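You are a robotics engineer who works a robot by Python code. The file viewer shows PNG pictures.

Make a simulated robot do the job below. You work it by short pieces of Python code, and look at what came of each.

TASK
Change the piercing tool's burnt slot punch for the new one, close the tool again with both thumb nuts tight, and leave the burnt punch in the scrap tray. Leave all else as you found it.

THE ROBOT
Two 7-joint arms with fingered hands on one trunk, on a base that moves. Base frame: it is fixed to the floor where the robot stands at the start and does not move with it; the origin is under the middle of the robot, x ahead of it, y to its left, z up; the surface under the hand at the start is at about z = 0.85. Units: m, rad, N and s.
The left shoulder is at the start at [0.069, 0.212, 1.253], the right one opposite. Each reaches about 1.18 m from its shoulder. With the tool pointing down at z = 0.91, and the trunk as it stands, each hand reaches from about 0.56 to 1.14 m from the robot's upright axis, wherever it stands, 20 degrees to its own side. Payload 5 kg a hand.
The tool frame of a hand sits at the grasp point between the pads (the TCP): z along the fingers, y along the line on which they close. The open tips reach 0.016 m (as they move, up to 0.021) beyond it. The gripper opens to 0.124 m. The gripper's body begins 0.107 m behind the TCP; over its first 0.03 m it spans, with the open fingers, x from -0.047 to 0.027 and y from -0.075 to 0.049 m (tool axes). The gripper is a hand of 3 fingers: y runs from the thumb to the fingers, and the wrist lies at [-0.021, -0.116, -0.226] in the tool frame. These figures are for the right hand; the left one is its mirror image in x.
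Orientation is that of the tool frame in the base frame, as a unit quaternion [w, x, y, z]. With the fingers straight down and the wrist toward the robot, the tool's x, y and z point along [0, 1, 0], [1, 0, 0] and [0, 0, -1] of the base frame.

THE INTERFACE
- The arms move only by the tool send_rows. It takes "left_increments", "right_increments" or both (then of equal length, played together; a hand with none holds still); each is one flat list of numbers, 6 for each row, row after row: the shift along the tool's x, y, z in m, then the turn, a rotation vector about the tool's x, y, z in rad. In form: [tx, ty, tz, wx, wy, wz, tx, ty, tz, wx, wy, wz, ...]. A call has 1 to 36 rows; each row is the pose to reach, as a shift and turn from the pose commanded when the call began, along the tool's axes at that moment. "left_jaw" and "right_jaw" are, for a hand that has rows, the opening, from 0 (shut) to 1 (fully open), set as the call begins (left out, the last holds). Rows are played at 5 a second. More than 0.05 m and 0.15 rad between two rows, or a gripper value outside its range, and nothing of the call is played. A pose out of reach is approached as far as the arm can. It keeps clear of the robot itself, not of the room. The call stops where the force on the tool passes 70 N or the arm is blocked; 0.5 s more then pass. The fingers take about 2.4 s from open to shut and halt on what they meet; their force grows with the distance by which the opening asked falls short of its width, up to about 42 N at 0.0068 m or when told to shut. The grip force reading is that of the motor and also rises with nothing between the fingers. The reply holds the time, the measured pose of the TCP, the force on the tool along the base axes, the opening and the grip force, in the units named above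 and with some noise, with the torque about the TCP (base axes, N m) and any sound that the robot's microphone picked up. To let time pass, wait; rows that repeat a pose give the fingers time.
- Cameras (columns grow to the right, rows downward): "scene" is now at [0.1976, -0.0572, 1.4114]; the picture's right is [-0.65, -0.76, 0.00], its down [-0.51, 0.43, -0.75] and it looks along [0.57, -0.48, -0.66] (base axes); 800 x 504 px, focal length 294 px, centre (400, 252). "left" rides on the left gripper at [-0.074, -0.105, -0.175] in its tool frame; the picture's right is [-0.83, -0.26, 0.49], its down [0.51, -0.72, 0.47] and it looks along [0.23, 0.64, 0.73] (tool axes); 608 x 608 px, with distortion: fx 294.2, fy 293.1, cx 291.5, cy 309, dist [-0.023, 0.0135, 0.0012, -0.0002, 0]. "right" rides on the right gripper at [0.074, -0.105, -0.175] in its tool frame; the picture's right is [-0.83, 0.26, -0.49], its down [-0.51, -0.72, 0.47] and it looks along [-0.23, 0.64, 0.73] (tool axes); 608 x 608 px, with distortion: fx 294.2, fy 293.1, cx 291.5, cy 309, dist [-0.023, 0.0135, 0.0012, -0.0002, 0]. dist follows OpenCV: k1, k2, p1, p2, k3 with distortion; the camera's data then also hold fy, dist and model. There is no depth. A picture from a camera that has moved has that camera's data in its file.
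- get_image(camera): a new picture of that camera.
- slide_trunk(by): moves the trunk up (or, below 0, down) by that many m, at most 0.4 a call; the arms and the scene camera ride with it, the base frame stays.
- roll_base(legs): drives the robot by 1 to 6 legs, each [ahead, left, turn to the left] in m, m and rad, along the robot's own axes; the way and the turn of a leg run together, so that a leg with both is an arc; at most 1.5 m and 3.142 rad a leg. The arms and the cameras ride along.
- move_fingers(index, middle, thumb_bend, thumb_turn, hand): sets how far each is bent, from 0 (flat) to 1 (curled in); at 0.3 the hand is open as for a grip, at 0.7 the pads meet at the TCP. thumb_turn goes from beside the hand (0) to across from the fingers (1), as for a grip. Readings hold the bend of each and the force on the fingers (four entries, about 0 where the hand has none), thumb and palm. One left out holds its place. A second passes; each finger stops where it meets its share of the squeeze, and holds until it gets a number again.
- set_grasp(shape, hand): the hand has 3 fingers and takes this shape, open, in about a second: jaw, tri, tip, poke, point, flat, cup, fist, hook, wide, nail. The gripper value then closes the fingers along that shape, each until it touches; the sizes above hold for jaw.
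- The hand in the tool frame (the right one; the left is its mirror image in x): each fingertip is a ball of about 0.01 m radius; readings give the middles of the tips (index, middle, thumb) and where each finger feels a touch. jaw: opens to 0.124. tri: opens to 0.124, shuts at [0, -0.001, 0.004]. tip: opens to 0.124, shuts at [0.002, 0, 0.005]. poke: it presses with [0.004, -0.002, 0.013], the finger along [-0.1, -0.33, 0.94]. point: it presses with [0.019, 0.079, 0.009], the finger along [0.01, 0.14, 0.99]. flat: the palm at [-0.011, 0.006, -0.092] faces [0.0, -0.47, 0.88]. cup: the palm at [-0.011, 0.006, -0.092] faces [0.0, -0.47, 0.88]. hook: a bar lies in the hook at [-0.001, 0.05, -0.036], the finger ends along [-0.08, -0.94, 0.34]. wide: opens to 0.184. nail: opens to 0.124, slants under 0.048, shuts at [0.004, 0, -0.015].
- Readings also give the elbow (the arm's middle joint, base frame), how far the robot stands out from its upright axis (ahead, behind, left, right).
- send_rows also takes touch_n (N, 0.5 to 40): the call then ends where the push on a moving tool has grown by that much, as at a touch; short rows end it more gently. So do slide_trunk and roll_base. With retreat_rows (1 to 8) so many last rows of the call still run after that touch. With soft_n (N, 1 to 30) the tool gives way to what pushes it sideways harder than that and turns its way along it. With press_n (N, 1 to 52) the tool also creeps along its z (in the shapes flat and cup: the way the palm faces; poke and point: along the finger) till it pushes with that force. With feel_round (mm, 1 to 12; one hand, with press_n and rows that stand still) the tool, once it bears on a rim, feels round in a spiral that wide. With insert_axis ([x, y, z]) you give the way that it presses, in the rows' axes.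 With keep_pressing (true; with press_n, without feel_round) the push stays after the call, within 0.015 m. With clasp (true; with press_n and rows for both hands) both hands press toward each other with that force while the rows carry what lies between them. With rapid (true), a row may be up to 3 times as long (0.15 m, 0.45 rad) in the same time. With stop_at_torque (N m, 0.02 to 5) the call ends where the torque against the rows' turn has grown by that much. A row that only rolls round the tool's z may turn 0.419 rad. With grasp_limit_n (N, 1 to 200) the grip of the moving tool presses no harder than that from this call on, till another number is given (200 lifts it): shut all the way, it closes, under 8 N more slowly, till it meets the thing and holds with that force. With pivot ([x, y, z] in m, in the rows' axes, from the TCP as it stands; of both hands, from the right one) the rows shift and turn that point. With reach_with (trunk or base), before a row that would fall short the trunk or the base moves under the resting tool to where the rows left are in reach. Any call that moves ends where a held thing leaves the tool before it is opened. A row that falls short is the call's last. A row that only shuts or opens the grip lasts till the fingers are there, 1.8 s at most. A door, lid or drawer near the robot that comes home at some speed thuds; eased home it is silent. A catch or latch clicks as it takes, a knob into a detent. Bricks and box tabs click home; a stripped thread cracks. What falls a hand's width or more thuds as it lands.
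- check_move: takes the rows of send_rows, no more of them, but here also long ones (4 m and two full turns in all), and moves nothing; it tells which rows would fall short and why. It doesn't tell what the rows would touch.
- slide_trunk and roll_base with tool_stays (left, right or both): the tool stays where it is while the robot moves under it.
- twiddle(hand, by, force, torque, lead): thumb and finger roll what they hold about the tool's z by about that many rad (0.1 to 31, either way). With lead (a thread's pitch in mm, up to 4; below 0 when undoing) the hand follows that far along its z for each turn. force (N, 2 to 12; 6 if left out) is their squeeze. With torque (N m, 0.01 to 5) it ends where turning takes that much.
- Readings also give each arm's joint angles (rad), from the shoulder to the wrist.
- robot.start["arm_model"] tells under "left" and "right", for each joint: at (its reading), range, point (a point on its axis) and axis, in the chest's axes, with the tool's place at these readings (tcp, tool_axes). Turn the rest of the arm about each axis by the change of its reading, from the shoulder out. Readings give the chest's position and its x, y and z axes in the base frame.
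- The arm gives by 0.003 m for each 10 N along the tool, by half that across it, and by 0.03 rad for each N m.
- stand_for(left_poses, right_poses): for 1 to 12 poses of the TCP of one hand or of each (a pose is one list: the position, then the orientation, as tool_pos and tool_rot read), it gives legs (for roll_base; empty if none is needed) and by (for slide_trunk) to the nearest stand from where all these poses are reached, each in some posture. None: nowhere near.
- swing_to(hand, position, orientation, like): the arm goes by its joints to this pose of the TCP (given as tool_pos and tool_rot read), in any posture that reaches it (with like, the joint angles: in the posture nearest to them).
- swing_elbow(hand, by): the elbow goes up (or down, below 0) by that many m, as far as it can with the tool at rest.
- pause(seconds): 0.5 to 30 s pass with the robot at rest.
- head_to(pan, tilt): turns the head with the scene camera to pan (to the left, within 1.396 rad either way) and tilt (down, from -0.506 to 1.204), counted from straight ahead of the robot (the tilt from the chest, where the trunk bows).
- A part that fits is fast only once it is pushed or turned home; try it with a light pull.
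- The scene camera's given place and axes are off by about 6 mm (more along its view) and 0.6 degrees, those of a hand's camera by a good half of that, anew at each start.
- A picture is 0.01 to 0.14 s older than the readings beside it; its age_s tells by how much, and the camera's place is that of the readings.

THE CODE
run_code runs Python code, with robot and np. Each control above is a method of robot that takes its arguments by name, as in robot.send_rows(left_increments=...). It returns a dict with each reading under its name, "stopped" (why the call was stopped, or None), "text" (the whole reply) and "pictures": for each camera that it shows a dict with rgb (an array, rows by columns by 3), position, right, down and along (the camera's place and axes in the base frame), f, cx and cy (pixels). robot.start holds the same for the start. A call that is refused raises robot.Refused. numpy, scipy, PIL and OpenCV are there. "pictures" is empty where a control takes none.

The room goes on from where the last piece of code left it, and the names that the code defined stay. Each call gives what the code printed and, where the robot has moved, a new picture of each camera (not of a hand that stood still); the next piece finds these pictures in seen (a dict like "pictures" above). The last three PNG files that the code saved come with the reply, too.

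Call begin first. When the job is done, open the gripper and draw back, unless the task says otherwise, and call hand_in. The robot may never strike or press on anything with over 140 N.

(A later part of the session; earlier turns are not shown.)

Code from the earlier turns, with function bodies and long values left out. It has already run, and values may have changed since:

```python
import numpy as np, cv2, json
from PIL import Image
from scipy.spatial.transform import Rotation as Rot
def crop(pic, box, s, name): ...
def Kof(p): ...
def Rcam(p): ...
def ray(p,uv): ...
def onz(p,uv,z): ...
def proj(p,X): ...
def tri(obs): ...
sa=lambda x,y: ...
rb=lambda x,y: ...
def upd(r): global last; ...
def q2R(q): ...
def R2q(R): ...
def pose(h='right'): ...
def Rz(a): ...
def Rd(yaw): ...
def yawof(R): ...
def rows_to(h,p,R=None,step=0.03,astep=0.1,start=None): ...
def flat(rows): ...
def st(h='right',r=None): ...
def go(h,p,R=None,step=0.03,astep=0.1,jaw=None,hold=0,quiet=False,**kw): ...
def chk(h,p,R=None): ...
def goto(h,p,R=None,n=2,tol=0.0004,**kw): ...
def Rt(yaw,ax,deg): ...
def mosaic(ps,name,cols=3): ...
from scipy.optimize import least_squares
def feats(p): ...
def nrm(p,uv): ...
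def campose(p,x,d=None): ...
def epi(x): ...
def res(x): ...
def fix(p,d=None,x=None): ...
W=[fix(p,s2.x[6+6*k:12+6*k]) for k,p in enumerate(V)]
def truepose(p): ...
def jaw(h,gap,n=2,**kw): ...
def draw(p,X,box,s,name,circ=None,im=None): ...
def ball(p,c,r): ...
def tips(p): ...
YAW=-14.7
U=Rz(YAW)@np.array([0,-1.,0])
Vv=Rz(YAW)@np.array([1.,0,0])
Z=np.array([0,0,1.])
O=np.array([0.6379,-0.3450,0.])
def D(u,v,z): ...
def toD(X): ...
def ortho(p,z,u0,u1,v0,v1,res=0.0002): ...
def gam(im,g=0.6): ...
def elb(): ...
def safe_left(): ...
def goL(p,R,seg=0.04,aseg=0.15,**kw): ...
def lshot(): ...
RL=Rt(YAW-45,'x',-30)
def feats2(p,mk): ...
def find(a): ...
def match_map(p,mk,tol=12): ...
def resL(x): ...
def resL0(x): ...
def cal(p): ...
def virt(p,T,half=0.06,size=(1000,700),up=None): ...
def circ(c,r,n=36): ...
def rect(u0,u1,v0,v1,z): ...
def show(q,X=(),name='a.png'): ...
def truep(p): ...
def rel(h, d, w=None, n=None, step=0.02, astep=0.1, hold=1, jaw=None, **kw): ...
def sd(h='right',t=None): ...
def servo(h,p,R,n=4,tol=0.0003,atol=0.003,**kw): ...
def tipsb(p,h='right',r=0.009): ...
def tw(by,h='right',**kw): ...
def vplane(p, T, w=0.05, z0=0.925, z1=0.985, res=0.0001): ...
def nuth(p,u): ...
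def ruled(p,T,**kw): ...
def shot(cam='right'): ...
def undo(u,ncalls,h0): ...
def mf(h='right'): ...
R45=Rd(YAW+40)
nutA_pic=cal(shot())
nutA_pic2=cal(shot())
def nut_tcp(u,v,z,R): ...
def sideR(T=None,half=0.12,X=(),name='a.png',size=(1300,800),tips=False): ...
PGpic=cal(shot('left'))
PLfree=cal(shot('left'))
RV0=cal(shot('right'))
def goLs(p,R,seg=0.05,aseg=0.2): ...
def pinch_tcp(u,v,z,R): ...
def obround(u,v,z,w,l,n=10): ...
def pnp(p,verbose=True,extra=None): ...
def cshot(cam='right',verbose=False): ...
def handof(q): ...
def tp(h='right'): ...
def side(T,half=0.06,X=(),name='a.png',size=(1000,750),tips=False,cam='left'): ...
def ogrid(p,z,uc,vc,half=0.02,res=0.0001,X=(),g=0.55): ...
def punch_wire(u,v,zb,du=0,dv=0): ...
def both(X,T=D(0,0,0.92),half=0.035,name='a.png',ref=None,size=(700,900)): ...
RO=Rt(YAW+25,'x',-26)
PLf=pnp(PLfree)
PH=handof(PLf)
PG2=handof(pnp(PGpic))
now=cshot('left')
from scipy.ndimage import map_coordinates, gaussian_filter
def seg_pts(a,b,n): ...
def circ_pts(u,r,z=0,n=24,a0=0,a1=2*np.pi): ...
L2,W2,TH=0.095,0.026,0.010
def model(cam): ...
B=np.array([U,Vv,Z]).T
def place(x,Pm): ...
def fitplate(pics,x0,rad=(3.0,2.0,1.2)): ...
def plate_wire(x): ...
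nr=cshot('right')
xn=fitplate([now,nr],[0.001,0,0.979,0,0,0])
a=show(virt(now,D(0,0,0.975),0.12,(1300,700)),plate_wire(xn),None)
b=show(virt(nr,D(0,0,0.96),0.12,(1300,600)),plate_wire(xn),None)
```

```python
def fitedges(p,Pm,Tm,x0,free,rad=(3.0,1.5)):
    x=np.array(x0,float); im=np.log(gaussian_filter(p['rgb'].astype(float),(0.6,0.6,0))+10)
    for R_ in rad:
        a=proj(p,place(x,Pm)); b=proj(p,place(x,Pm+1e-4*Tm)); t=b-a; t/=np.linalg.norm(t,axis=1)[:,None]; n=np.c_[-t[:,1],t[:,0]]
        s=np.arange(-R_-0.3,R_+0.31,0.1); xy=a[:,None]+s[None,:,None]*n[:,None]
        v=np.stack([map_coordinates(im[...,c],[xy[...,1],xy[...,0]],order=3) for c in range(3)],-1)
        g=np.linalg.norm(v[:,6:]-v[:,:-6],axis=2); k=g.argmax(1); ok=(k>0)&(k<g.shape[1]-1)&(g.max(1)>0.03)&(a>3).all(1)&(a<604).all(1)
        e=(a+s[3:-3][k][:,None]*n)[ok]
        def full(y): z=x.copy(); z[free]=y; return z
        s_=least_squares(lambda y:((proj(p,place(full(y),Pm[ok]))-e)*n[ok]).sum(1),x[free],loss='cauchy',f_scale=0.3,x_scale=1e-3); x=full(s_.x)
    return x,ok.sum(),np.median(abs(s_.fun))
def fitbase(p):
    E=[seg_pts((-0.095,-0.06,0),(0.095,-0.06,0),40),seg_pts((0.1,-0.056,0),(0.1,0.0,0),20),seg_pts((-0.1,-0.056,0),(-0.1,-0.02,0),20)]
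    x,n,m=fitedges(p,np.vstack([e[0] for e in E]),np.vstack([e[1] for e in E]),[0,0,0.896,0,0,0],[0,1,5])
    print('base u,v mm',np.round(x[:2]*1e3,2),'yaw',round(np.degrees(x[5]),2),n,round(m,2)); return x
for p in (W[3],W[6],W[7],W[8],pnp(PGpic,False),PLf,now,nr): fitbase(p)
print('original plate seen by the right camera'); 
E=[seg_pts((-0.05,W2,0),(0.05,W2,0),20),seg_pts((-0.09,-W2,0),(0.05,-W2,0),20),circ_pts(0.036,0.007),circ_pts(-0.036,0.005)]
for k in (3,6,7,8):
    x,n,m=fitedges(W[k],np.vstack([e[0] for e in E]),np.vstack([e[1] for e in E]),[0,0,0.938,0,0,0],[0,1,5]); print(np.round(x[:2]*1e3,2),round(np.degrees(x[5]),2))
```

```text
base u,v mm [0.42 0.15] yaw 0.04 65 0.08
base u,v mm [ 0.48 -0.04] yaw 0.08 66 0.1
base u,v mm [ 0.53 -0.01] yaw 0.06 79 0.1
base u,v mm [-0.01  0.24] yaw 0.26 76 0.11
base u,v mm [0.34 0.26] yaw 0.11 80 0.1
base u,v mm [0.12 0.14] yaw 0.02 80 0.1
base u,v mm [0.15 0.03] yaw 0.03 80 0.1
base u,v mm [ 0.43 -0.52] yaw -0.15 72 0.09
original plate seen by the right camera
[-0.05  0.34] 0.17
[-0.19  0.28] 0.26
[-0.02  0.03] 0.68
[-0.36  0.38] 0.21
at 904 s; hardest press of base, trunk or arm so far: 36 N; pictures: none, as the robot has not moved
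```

```python
def plate_to(x,z,gain=1.0):
    d=B@(np.array([0.0001,0.0001,z])-x[:3]); w=B@(-x[3:])*gain
    r=rel('left',d,w,step=0.003,astep=0.01,hold=2)
    f=mf('left'); print('F',f,r['stopped'])
    pl,pr=cshot('left'),cshot('right')
    return fitplate([pl,pr],[0,0,z,0,0,0]),pl,pr
xn,pl,pr=plate_to(xn,0.971)
xn,pl,pr=plate_to(xn,0.968)
show(virt(pr,D(0,0,0.945),0.12,(1300,700)),plate_wire(xn));
```

```text
F [ 0.2  -0.3  -7.11] None
plate u,v,z mm [ -0.76  -0.26 970.87] rot about u,v,z deg [0.81 0.05 0.3 ] n 214 med 0.18
F [-0.16  0.28 -6.68] None
plate u,v,z mm [  0.46  -0.8  967.37] rot about u,v,z deg [-0.39 -0.14 -0.25] n 218 med 0.1
at 907 s; hardest press of base, trunk or arm so far: 36 N; pictures: scene, left, a.png
```

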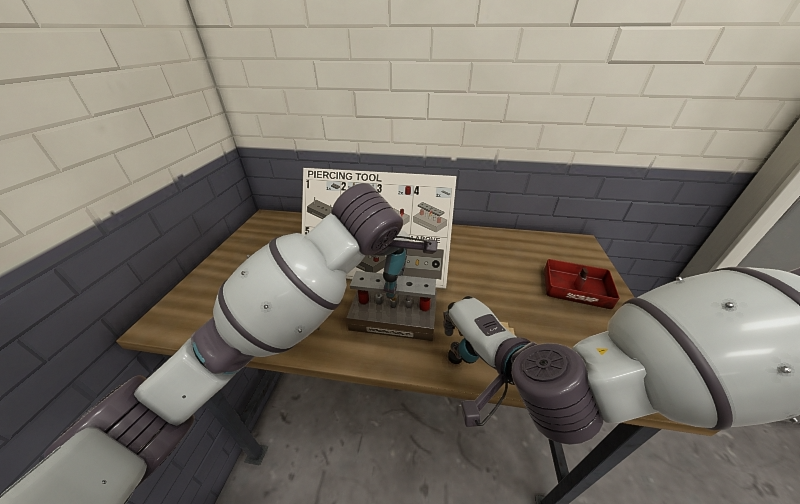

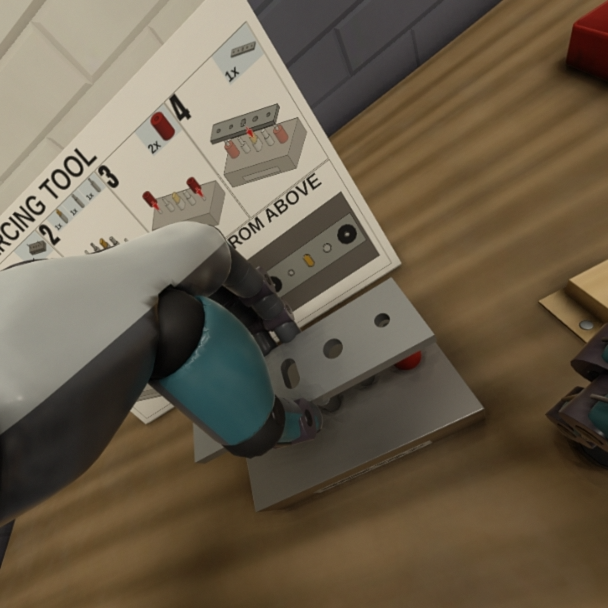

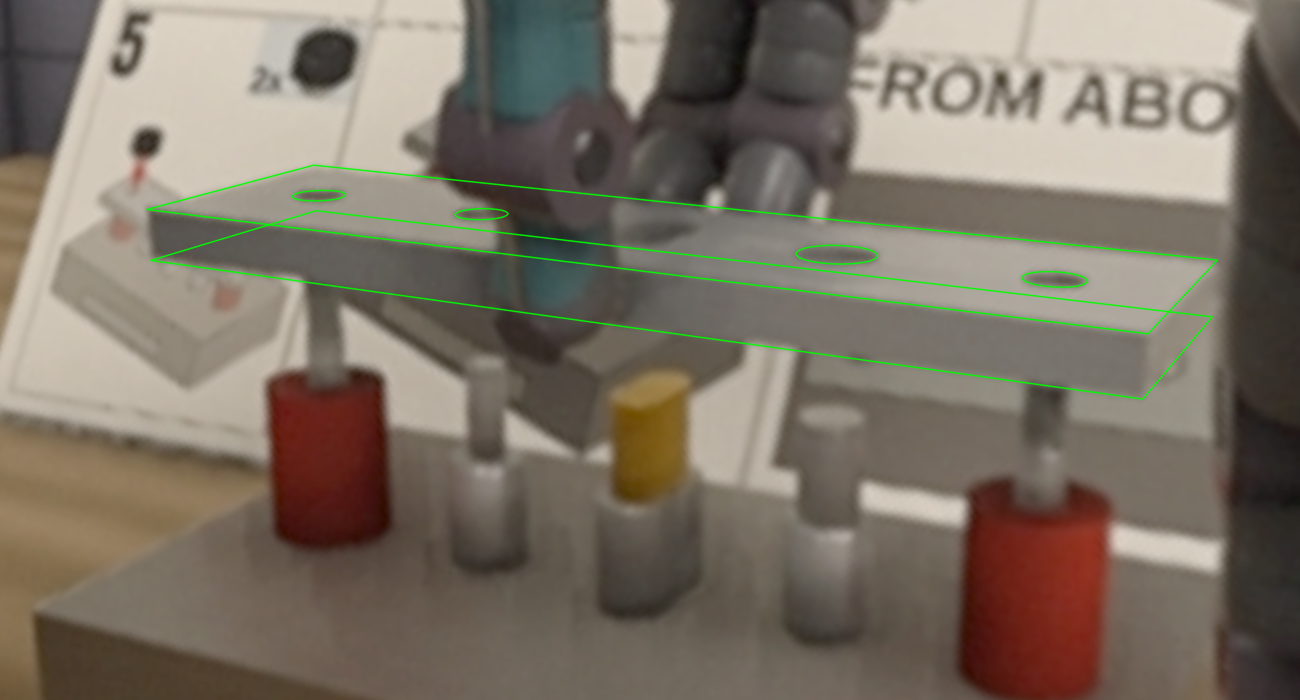

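```python
rel('left',0.0006*Vv-0.0002*U,[0,0,0.002],n=1)
for i in range(8):
    r=rel('left',-0.002*Z,n=2); f=mf('left'); print(i,f,r['left_moment'])
    if f[2]>-5.5 or r['stopped']: break
pl,pr=cshot('left'),cshot('right')
xn=fitplate([pl,pr],[0,0,0.9674-0.002*(i+1),0,0,0])
show(virt(pr,D(0,0,0.945),0.12,(1300,700)),plate_wire(xn));
```

```text
0 [-0.01 -0.05 -7.07] [-0.01, -0.01, 0.0]
1 [ 0.18  0.07 -7.15] [0.02, -0.02, 0.02]
2 [-0.56 -0.27 -7.16] [-0.01, -0.01, 0.02]
3 [ 0.03 -0.03 -7.07] [-0.02, -0.03, -0.02]
4 [ 0.15  0.13 -7.06] [0.0, -0.04, -0.01]
5 [-0.16 -0.39 -6.91] [0.01, 0.02, -0.01]
6 [-0.07  0.33 -7.25] [0.01, 0.01, -0.02]
7 [-0.12 -0.26 -6.95] [0.01, 0.0, 0.01]
plate u,v,z mm [  0.77  -0.05 952.27] rot about u,v,z deg [-0.41 -0.11 -0.31] n 209 med 0.1
at 919 s; hardest press of base, trunk or arm so far: 36 N; pictures: scene, left, a.png
```

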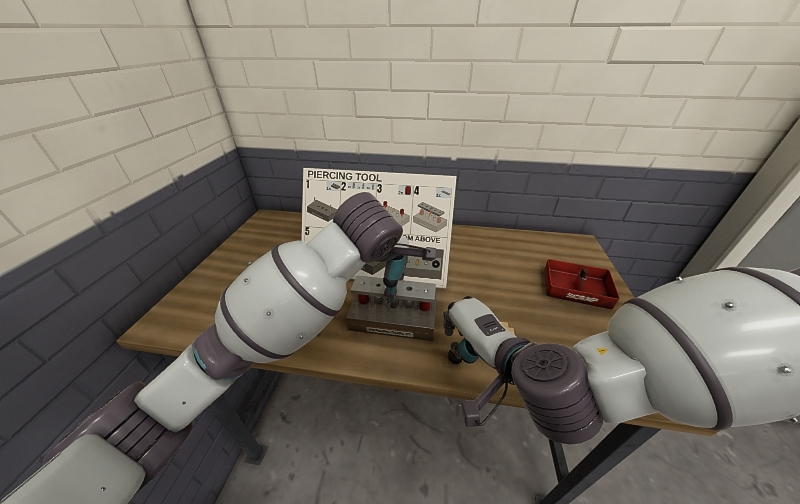

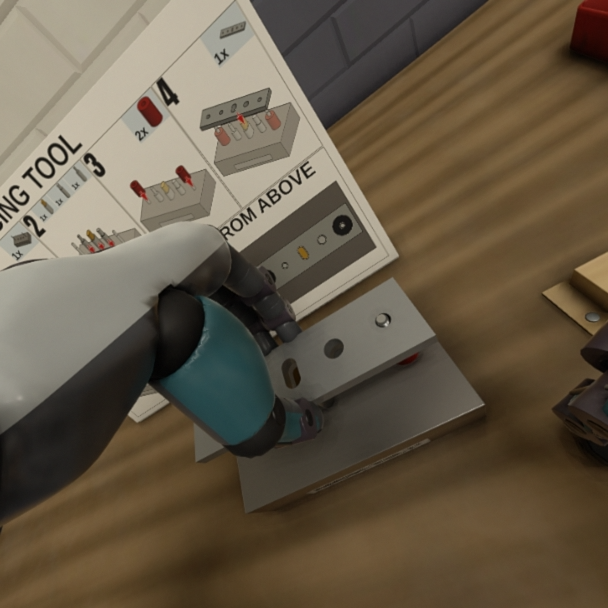

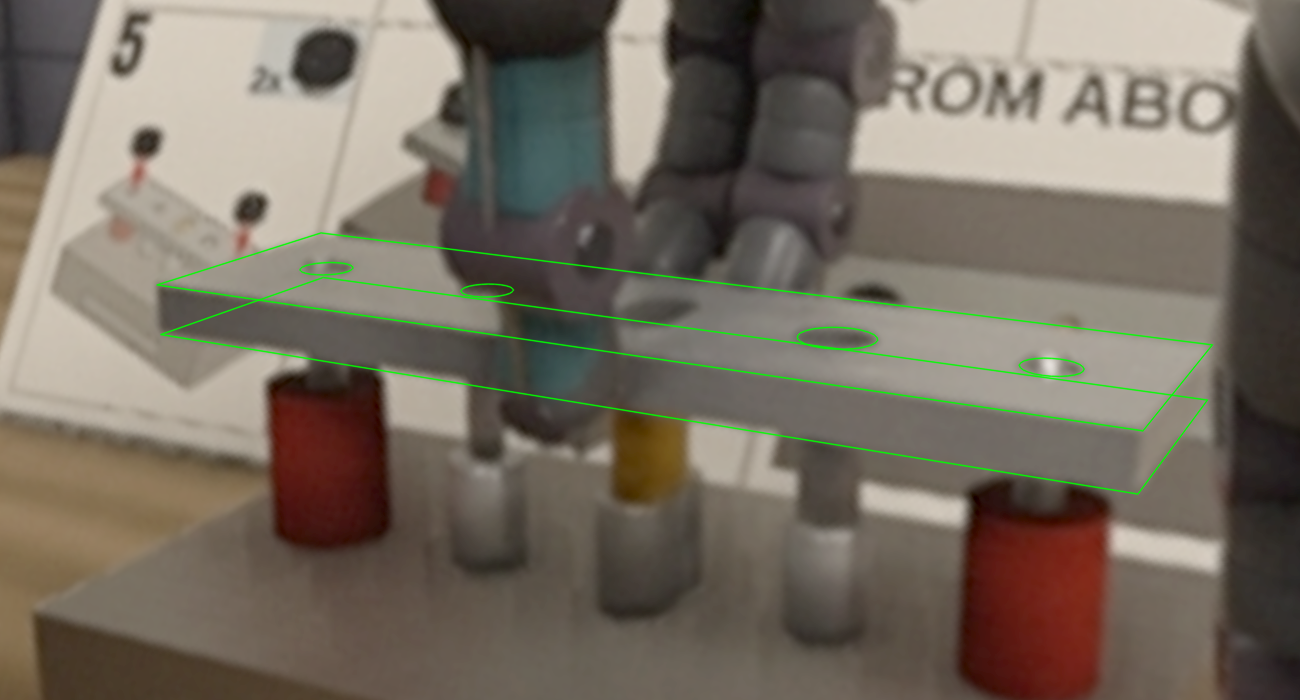

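```python
rel('left',-0.0006*U+0.0002*Vv,[0,0,0.005],n=1)
for i in range(12):
    r=rel('left',-0.0015*Z,n=2); f=mf('left'); print(i,f,r['left_moment'])
    if f[2]>-3.5 or r['stopped']: break
pl,pr=cshot('left'),cshot('right')
xn=fitplate([pl,pr],[0,0,max(0.938,0.9523-0.0015*(i+1)),0,0,0])
show(virt(pr,D(0,0,0.945),0.12,(1300,700)),plate_wire(xn));
```

```text
0 [ 0.36 -0.09 -7.26] [0.03, 0.03, -0.03]
1 [ 0.22  0.06 -7.12] [0.0, -0.06, 0.0]
2 [-0.33  0.02 -7.41] [-0.02, 0.03, 0.03]
3 [-0.04 -0.55 -6.97] [-0.01, -0.01, -0.03]
4 [ 0.07 -0.27 -7.47] [-0.01, -0.03, 0.01]
5 [-0.28 -0.59 -7.19] [-0.01, -0.01, 0.0]
6 [ 0.38  0.13 -7.18] [-0.03, -0.03, 0.0]
7 [-0.28 -0.01 -6.92] [0.0, -0.04, 0.01]
8 [ 0.05 -0.03 -6.47] [-0.02, -0.01, -0.03]
9 [ 0.05  0.81 -3.09] [-0.01, -0.03, -0.01]
plate u,v,z mm [ -0.76   0.57 938.64] rot about u,v,z deg [-0.17 -0.07 -0.25] n 202 med 0.11
at 933 s; hardest press of base, trunk or arm so far: 36 N; pictures: scene, left, a.png
```

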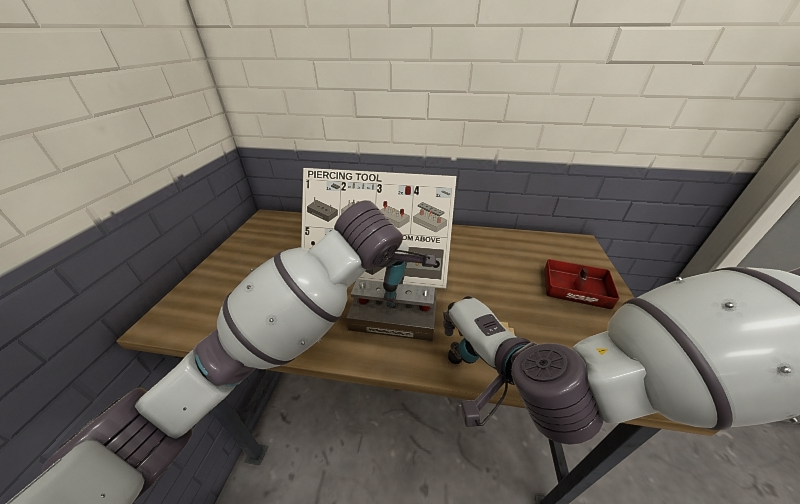

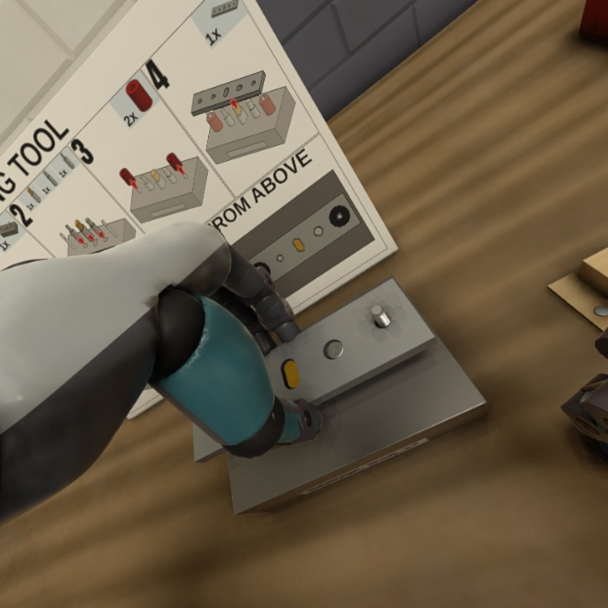

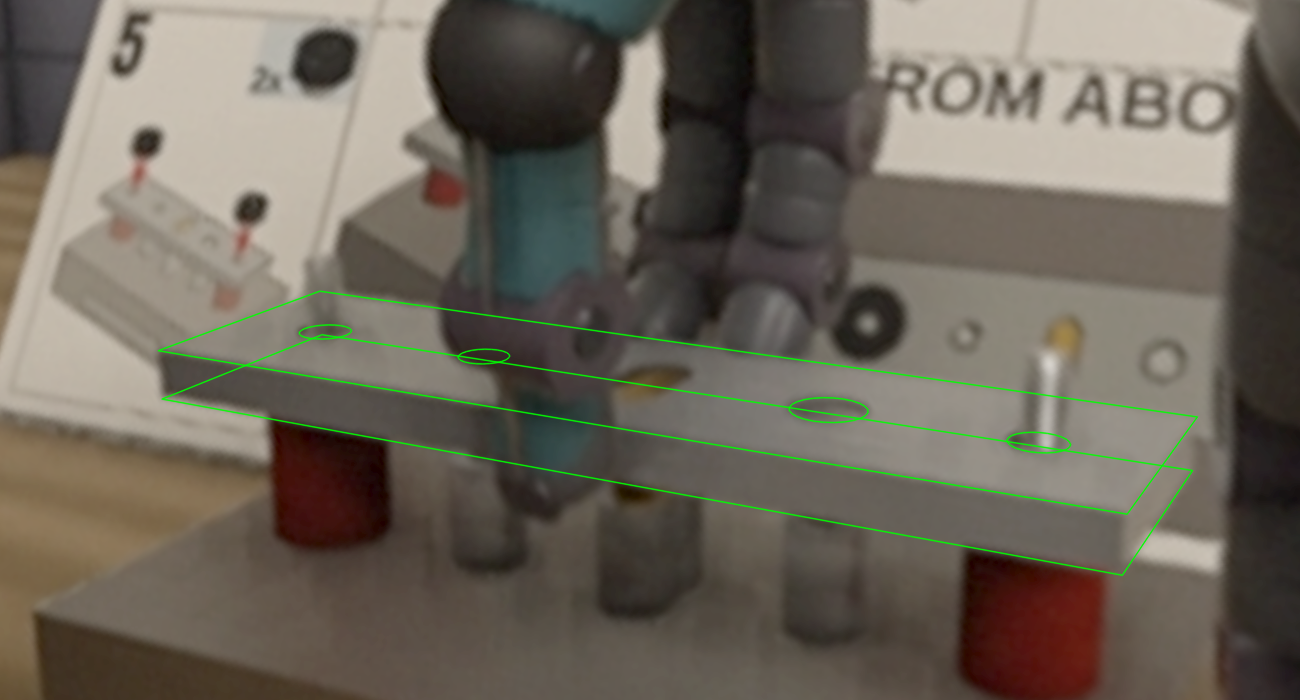

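```python
rel('left',-0.0015*Z,n=2); print(mf('left'))
jaw('left',0.072,n=4)
rel('left',0.07*Z,step=0.012); sd('left')
goL(D(-0.08,0,1.02),Rd(YAW-10)); upd(robot.pause(seconds=0.5)); top=cshot('left')
Image.fromarray(gam(ortho(top,0.938,-0.11,0.11,-0.04,0.04,0.00017))).save('b.png')
jaw('left',0.012,n=3,grasp_limit_n=200)
goL(D(-0.17,-0.04,0.98),Rt(YAW-45,'x',-15))
goL(D(-0.18,-0.04,0.90),RL); upd(robot.pause(seconds=0.5))
side(D(-0.02,0,0.925),0.09,size=(1300,900),X=[rect(-.095,.095,-.026,.026,.938)]);
```

```text
[-0.21  1.7   0.41]
left t 937.5 p [ 0.6415 -0.3447  0.9385] yaw -14.5 z [-0.0076  0.0295 -0.9995] F [0.7, -0.2, 0.3] M [-0.01, -0.02, -0.02] gap 0.0705 gf 0.0 stop None
[[-0.0082, 0.0456, 0.0045], [0.0151, 0.0468, 0.005], [-0.0001, -0.0472, 0.0024]] [0.0, 0.0, 0.1, 0.1, 0.1, 0.0]
left t 939.2 uvz [-0.0015  0.0035  1.0053] yaw -0.03 tilt(u,v)deg [-1.44 -0.66] F [-0.7  0.4  0.5] M [ 0.03  0.01 -0.02] gap 0.0705 gf 0.0 stop None
left t 941.8 p [ 0.6572 -0.2681  1.0205] yaw -24.8 z [-0.0083  0.0018 -1.    ] F [0.3, 0.7, 0.0] M [0.0, -0.01, 0.02] gap 0.0705 gf 0.1 stop None
L elbow [-0.3617 -0.3892  1.005 ] [1.344, 0.45, -0.717, 1.923, 0.726, -1.639, 0.494]
left t 944.3 p [ 0.6573 -0.2683  1.0205] yaw -24.8 z [-0.0083  0.0018 -1.    ] F [-0.5, 0.7, -0.3] M [-0.01, 0.02, -0.02] gap 0.0115 gf 0.1 stop None
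[[-0.0082, 0.0155, 0.0052], [0.0148, 0.0159, 0.0044], [0.0004, -0.0168, 0.003]] [0.0, 0.0, 0.1, 0.0, 0.1, 0.1]
left t 948.8 p [ 0.6402 -0.1682  0.9789] yaw -59.6 z [ 0.1341 -0.2286 -0.9642] F [0.1, -0.1, 0.1] M [-0.05, -0.05, 0.0] gap 0.0114 gf 0.0 stop None
L elbow [-0.4423 -0.526   0.9813] [1.096, 0.719, -0.506, 1.901, 1.312, -1.182, -0.344]
left t 950.8 p [ 0.6443 -0.159   0.8989] yaw -59.2 z [ 0.2544 -0.4293 -0.8666] F [0.5, 0.1, 0.4] M [0.0, -0.01, -0.05] gap 0.0114 gf 0.0 stop None
L elbow [-0.4185 -0.6009  0.9264] [0.834, 0.695, -0.387, 1.831, 1.471, -0.892, -0.686]
at 951 s; hardest press of base, trunk or arm so far: 36 N; pictures: scene, left, b.png, a.png
```

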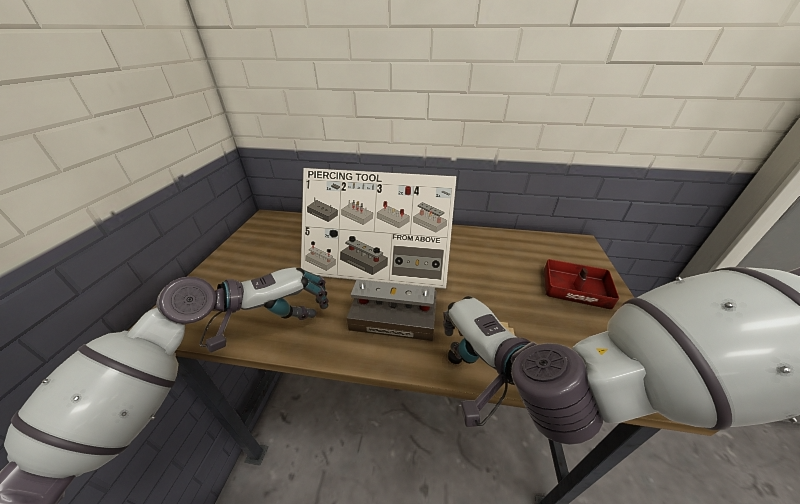

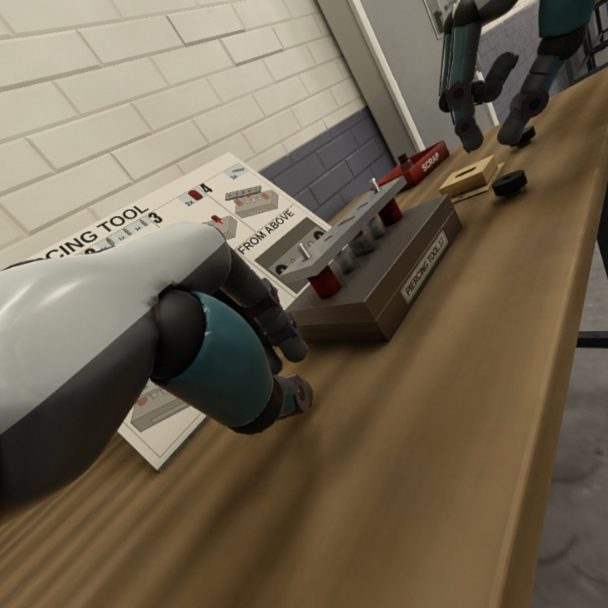

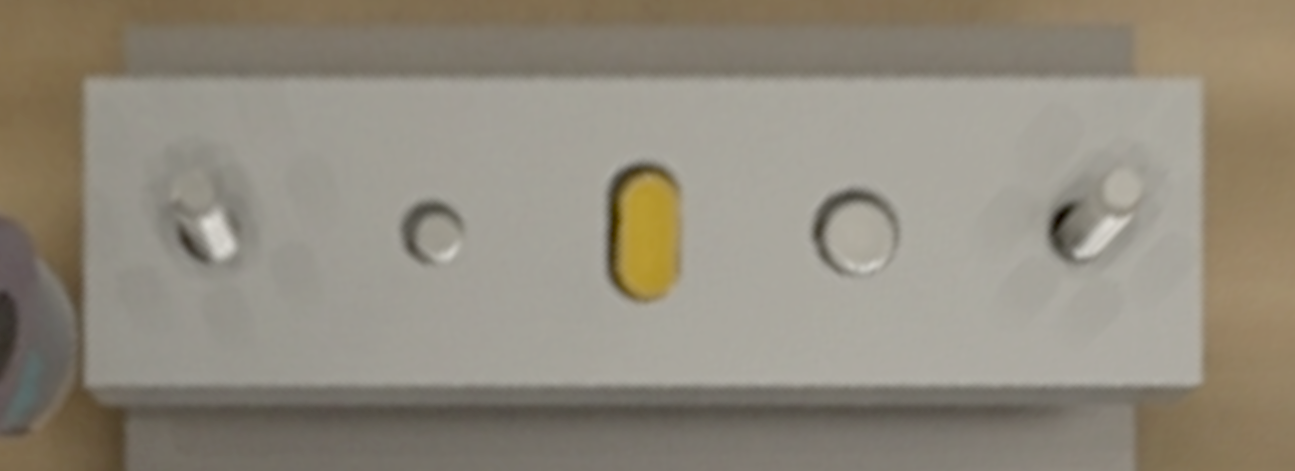

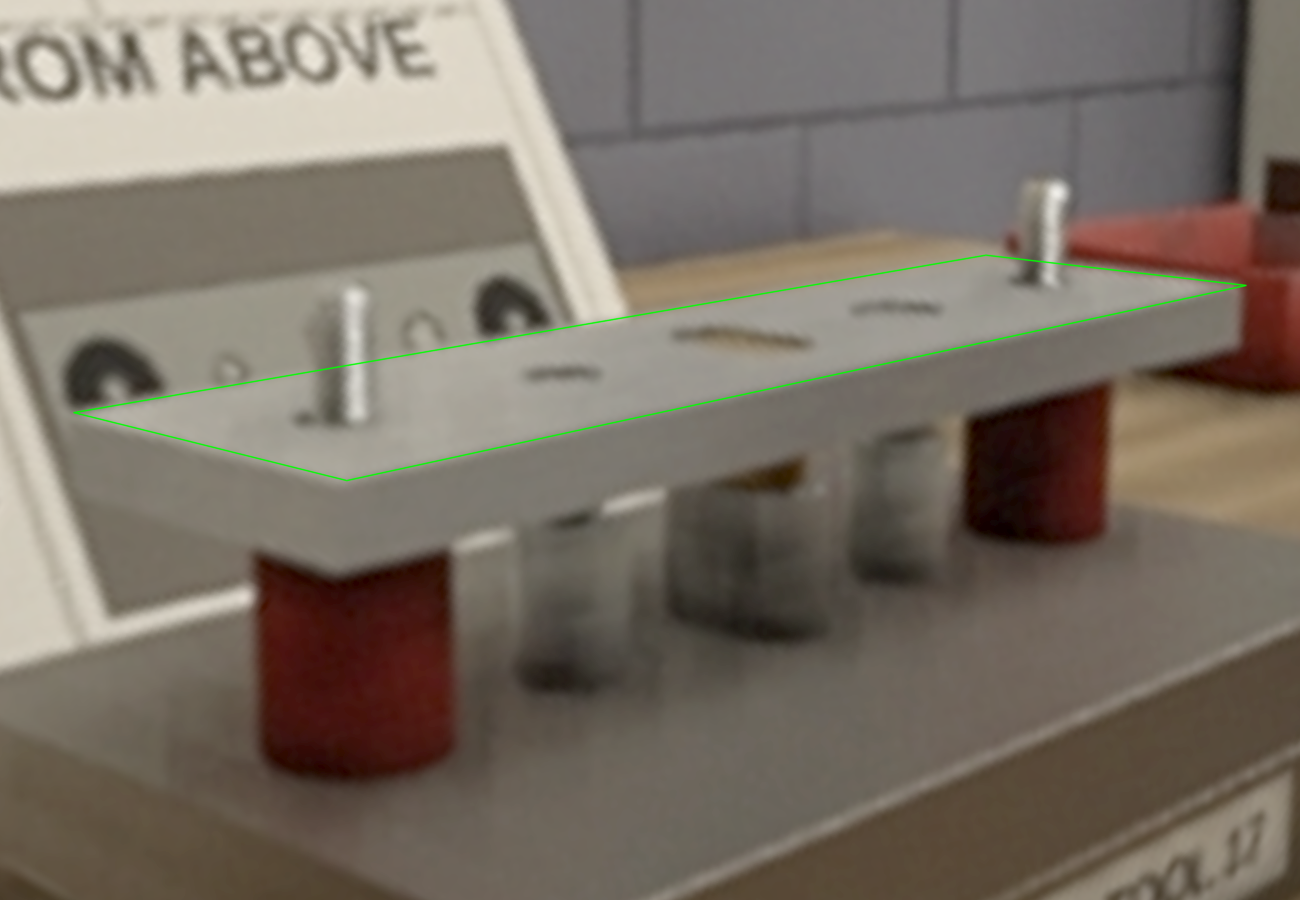

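```python
go('right',D(0.15,-0.10,0.97),R45,jaw=0.042/0.124,quiet=True,grasp_limit_n=200); elb()
servo('right',nut_tcp(0.152,-0.1015,0.91,R45),R45,n=2,tol=0.0006)
def fitnut(p,u,v,z=0.874):
    # far half of the head's top rim, as seen from the camera
    a=toD(p['position'])[:2]-np.array([u,v]); a0=np.arctan2(a[1],a[0])+np.pi
    Pm,Tm=circ_pts(0,0.0151,0,40,a0-1.7,a0+1.7)
    x,n,m=fitedges(p,Pm,Tm,[u,v,z,0,0,0],[0,1]); print('nut',np.round(x[:2]*1e3,2),n,round(m,2)); return x[:2]
ps=[pnp(nutA_pic),pnp(nutA_pic2),cshot(verbose=True)]
est=[fitnut(p,0.152,-0.1015) for p in ps]
Image.fromarray(np.hstack([ogrid(p,0.874,0.152,-0.1015,0.025,X=[circ(D(*e,0.874),0.0151),circ(D(*e,0.874),0.0045)],g=0.45) for p,e in zip(ps,est)])).save('a.png')
```

```text
elbows (u,v,z): L [-0.4185 -0.6009  0.9264] R [ 0.6007 -0.2423  1.4447] qL [0.834, 0.693, -0.389, 1.831, 1.47, -0.892, -0.684] qR [-0.415, 2.271, 0.536, 2.337, 0.784, -0.623, 1.381]
right t 955.9 uvz [ 0.152  -0.1001  0.9136] yaw 40.14 tilt(u,v)deg [ 0.02 -0.03] F [0.4 0.6 0. ] M [ 0.01 -0.02 -0.01] gap 0.0406 gf 0.0 stop None
254 median px before [-0.1423 -1.045 ] after 0.18324892269470183 dpos uvz mm [-0.44  0.66 -0.03] drot mrad [ 0.7 -1.1  1.8]
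193 median px before [0.7424 0.2067] after 0.17355748045100938 dpos uvz mm [ 0.21  1.62 -0.52] drot mrad [-0.  -1.1 -0.1]
247 median px before [0.5091 0.483 ] after 0.18233996064795122 dpos uvz mm [ 0.69  0.53 -0.27] drot mrad [ 2.1 -0.1 -0.5]
nut [ 151.23 -100.75] 39 0.16
nut [ 150.86 -100.23] 40 0.15
nut [ 151.01 -101.07] 32 0.1
at 956 s; hardest press of base, trunk or arm so far: 36 N; pictures: scene, right, a.png
```

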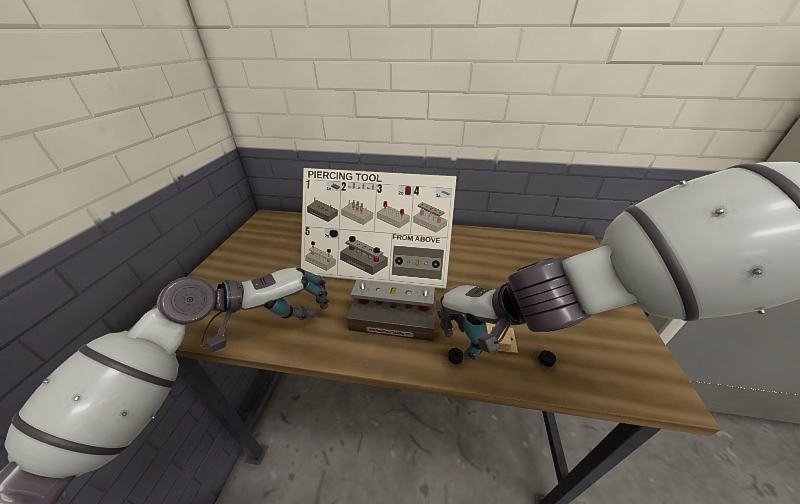

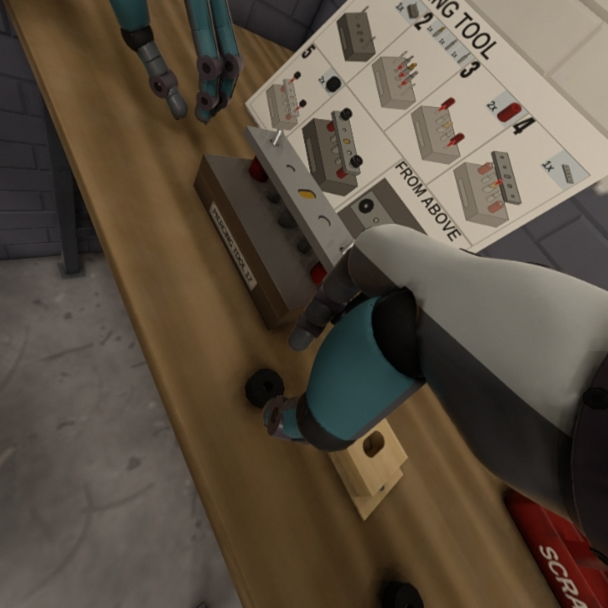

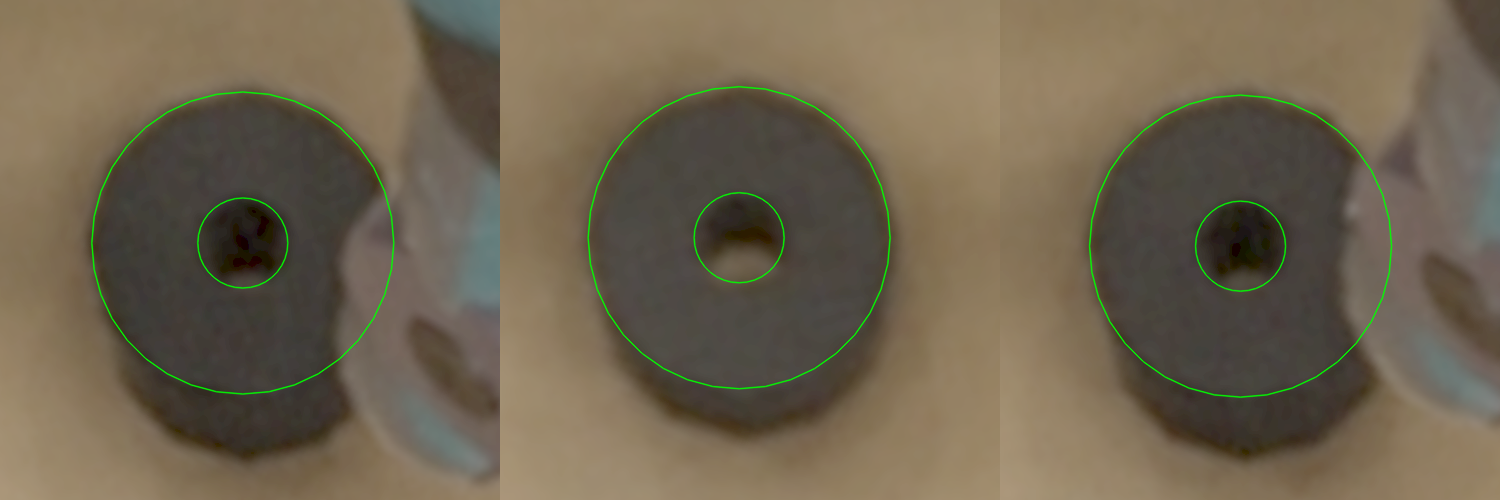

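```python
R44=Rd(YAW+44)
servo('right',nut_tcp(0.151,-0.101,0.8682,R44),R44,n=3,tol=0.0004,step=0.008)
r=jaw('right',0,n=5,grasp_limit_n=10); print(mf())
NAg=cshot(); NAh=handof(NAg); e=fitnut(NAg,0.151,-0.101)
offA=NAh[1].T@(D(*e,0.874)-NAh[0]); print('nut top centre in the tool frame',offA)
rel('right',0.024*Z,step=0.006); rel('right',0.11*Z,step=0.015); sd()
go('right',D(0.074,0,1.005),R44,step=0.015,quiet=True)
servo('right',D(0.074,0,0.979)-R44@offA,R44,n=3,tol=0.0003,step=0.006)
def nutwire(u,v,zt): return [circ(D(u,v,zt),0.0152),circ(D(u,v,zt-0.013),0.0152),circ(D(u,v,zt-0.021),0.0085),circ(D(u,v,zt),0.0043)]
def nutview(u,zt):
    pr,pl=cshot(),cshot('left')
    X=nutwire(u,0,zt)+[circ(D(u,0,0.9545),0.003),circ(D(u,0,0.938),0.004)]
    ims=[show(virt(p,D(u,0,zt-0.018),0.03,(700,800)),X,None) for p in (pl,pr)]
    Image.fromarray(np.hstack(ims)).save('a.png'); return pr,pl
pr,pl=nutview(0.074,0.979); fitnut(pr,0.074,0,0.979)
```

```text
right t 958.9 uvz [ 0.1506 -0.0987  0.8726] yaw 44.16 tilt(u,v)deg [-0.07  0.37] F [ 0.3  0.2 -0.4] M [-0.   -0.02  0.02] gap 0.0406 gf 0.1 stop None
right t 961.1 p [ 0.5053 -0.4654  0.8719] yaw 29.2 z [ 0.0034 -0.002  -1.    ] F [-0.8, 0.2, 0.9] M [0.04, 0.01, -0.02] gap 0.0266 gf 10.1 stop None
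[[0.0025, 0.0214, 0.0051], [-0.0122, -0.0043, -0.0701], [-0.0002, -0.0242, 0.0028]] [9.1, 0.0, 0.0, 0.0, 9.2, 0.0]
[ 0.19 -0.12 -0.28]
nut [ 151.66 -101.15] 27 0.26
nut top centre in the tool frame [ 0.001  -0.0025 -0.0018]
right t 965.3 uvz [ 0.1505 -0.1013  1.0054] yaw 43.95 tilt(u,v)deg [0.   0.29] F [ 0.3  0.7 -0.8] M [-0.01  0.03 -0.02] gap 0.0266 gf 10.2 stop None
right t 970.5 uvz [0.0725 0.0025 0.9779] yaw 44.16 tilt(u,v)deg [0.02 0.24] F [ 0.2 -0.6 -1. ] M [-0.02 -0.03  0.01] gap 0.0266 gf 10.1 stop None
nut [73.23  0.02] 34 0.31
at 971 s; hardest press of base, trunk or arm so far: 36 N; pictures: scene, right, a.png
```

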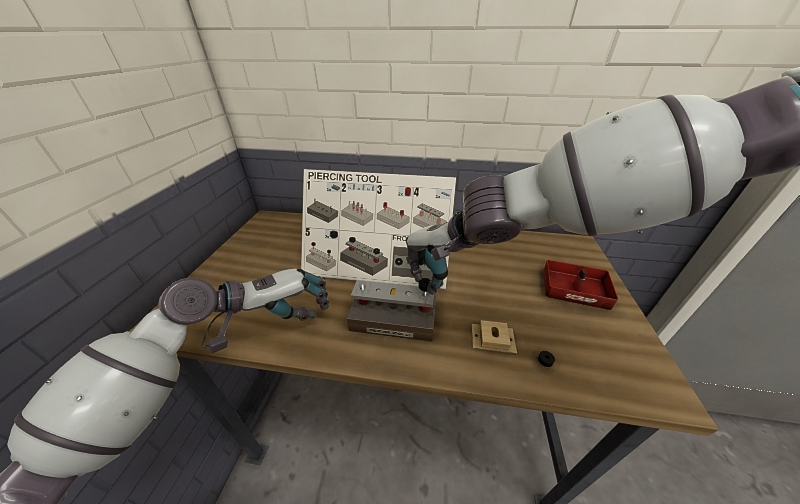

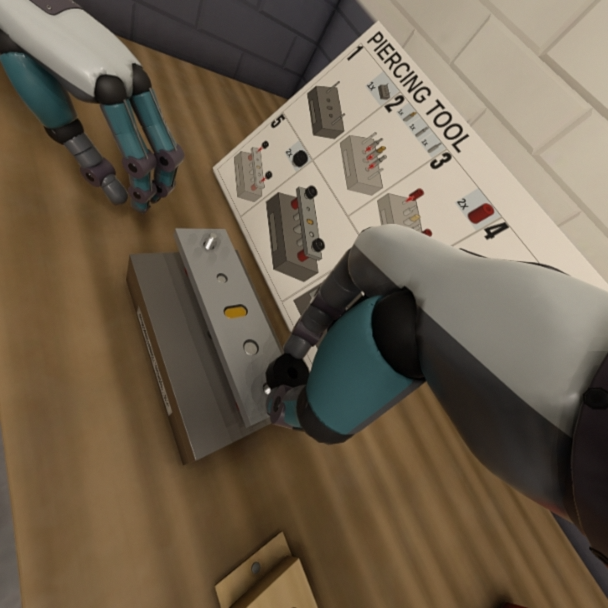

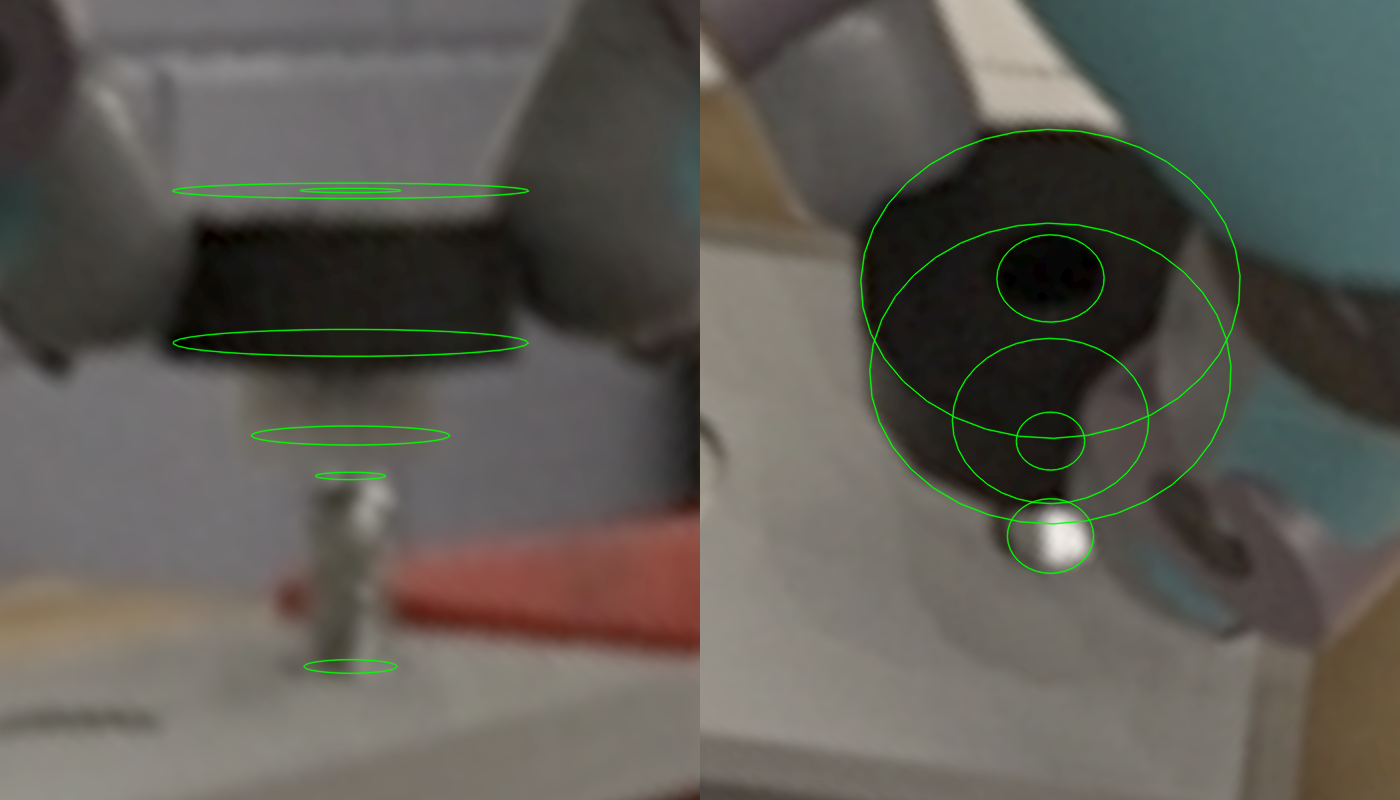

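```python
def avgshot(cam,n=4):
    ps=[shot(cam) for i in range(n)]; p=dict(ps[0]); p['rgb']=np.clip(np.mean([q['rgb'].astype(float) for q in ps],0)+0.5,0,255).astype(np.uint8)
    return pnp(cal(p),False)
pl,pr=avgshot('left'),avgshot('right')
ql=virt(pl,D(0.074,0,0.961),0.03,(700,800)); qr=virt(pr,D(0.074,0,0.961),0.03,(700,800))
def stretch(im,lo,hi): return np.clip((im.astype(float)-lo)/(hi-lo)*255,0,255).astype(np.uint8)
Image.fromarray(np.hstack([stretch(ql['rgb'],60,170),stretch(qr['rgb'],0,110)])).save('a.png')
Image.fromarray(np.hstack([gam(draw(p,[],(255,335,325,405),10,None),0.4) for p in (NAg,pr)])).save('b.png')
```

```text
at 971 s; hardest press of base, trunk or arm so far: 36 N; pictures: a.png, b.png
```

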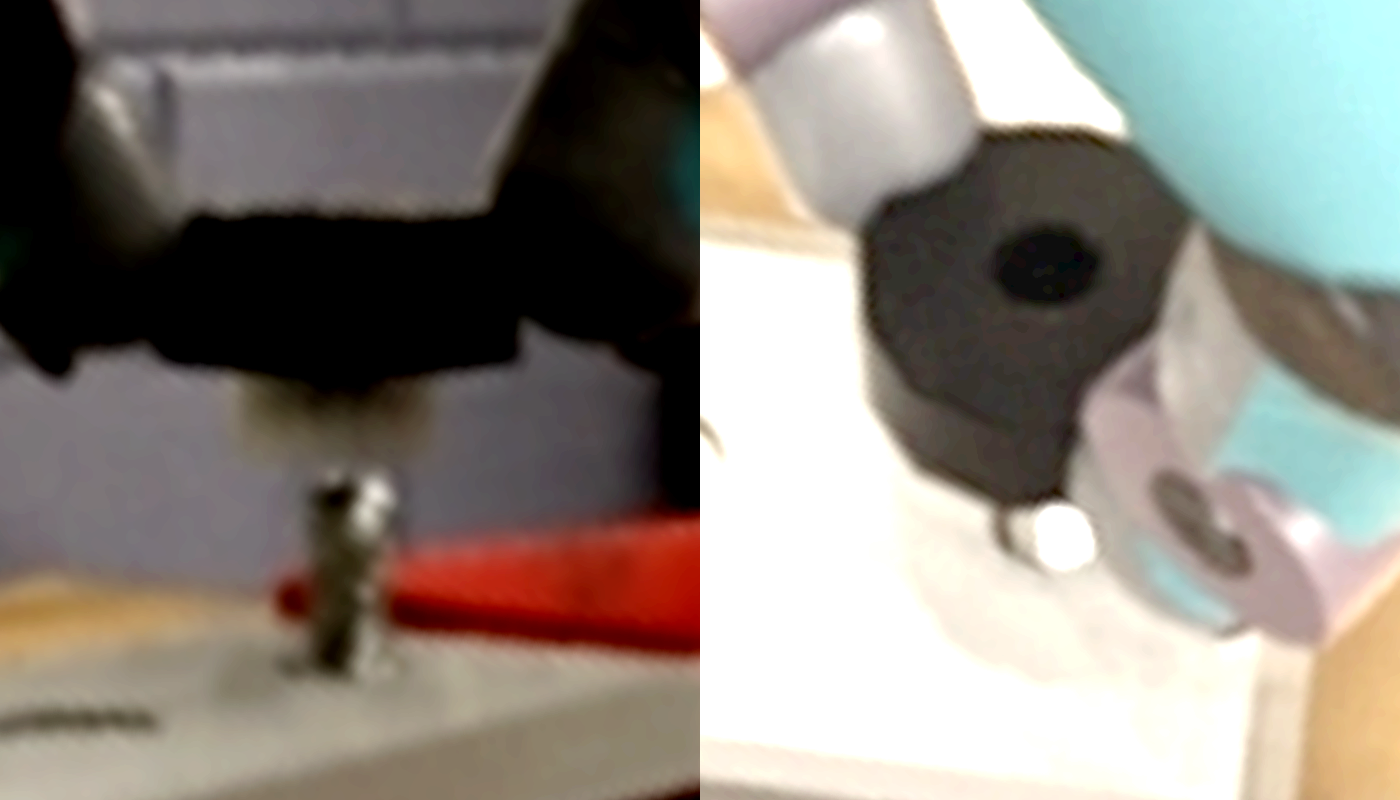

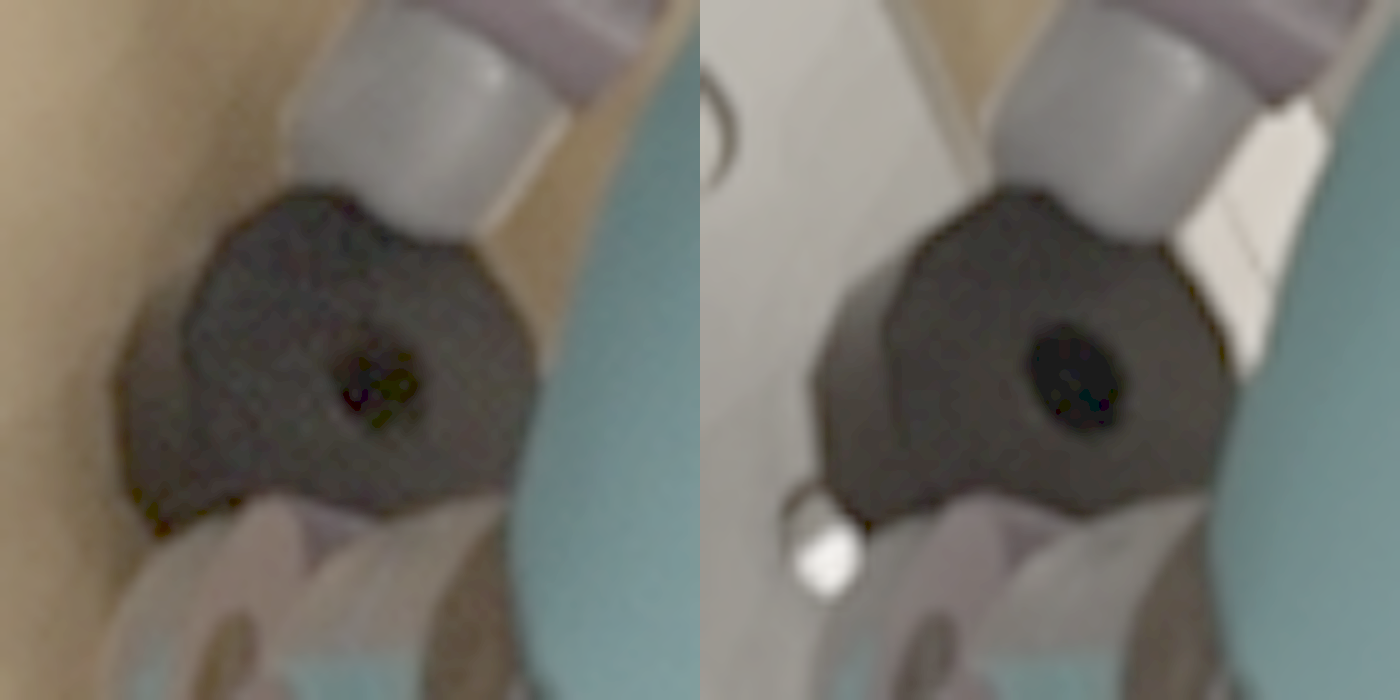

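```python
X,e=tri([(qr,(346,265)),(ql,(340,212))]); print(toD(X),e)
d=D(0.074,0,0)-X; d[2]=0
rel('right',d,n=2,hold=2)
pl,pr=avgshot('left',2),avgshot('right',2)
ql=virt(pl,D(0.074,0,0.961),0.03,(700,800)); qr=virt(pr,D(0.074,0,0.961),0.03,(700,800))
Image.fromarray(np.hstack([stretch(ql['rgb'],60,170),stretch(qr['rgb'],0,110)])).save('b.png')
for i in range(14):
    r=rel('right',-0.0012*Z,n=2); f=mf(); print(i,f)
    if f[2]>1.0 or r['stopped']: break
sd()
l=cshot('left'); print(nuth(l,0.074)); Image.fromarray(ruled(l,D(.074,0,0),z0=0.93,z1=1.0,w=0.08)).save('a.png')
```

```text
[0.0737 0.0015 0.9775] [0.0006935857014097378, 0.0006935857014097207]
0 [-0.26  0.   -0.91]
1 [-0.01  0.06 -1.26]
2 [-0.15  0.77 -1.07]
3 [ 0.04  0.08 -0.98]
4 [-0.29  0.14 -0.85]
5 [-0.24  0.23 -0.78]
6 [-0.37 -0.24 -1.05]
7 [-0.2   0.17 -1.29]
8 [-0.01 -0.22 -0.57]
9 [-0.24  0.31 -0.69]
10 [-0.1   0.17 -0.52]
11 [ 0.37 -1.59 -0.27]
12 [ 0.31 -1.48  3.17]
right t 988.7 uvz [0.0729 0.0014 0.9639] yaw 44.03 tilt(u,v)deg [0.07 0.27] F [ 0.3 -2.   3.6] M [-0.02  0.04 -0.01] gap 0.0264 gf 10.3 stop None
(np.float64(0.9617), np.float64(0.9472))
at 989 s; hardest press of base, trunk or arm so far: 36 N; pictures: scene, right, b.png, a.png
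```

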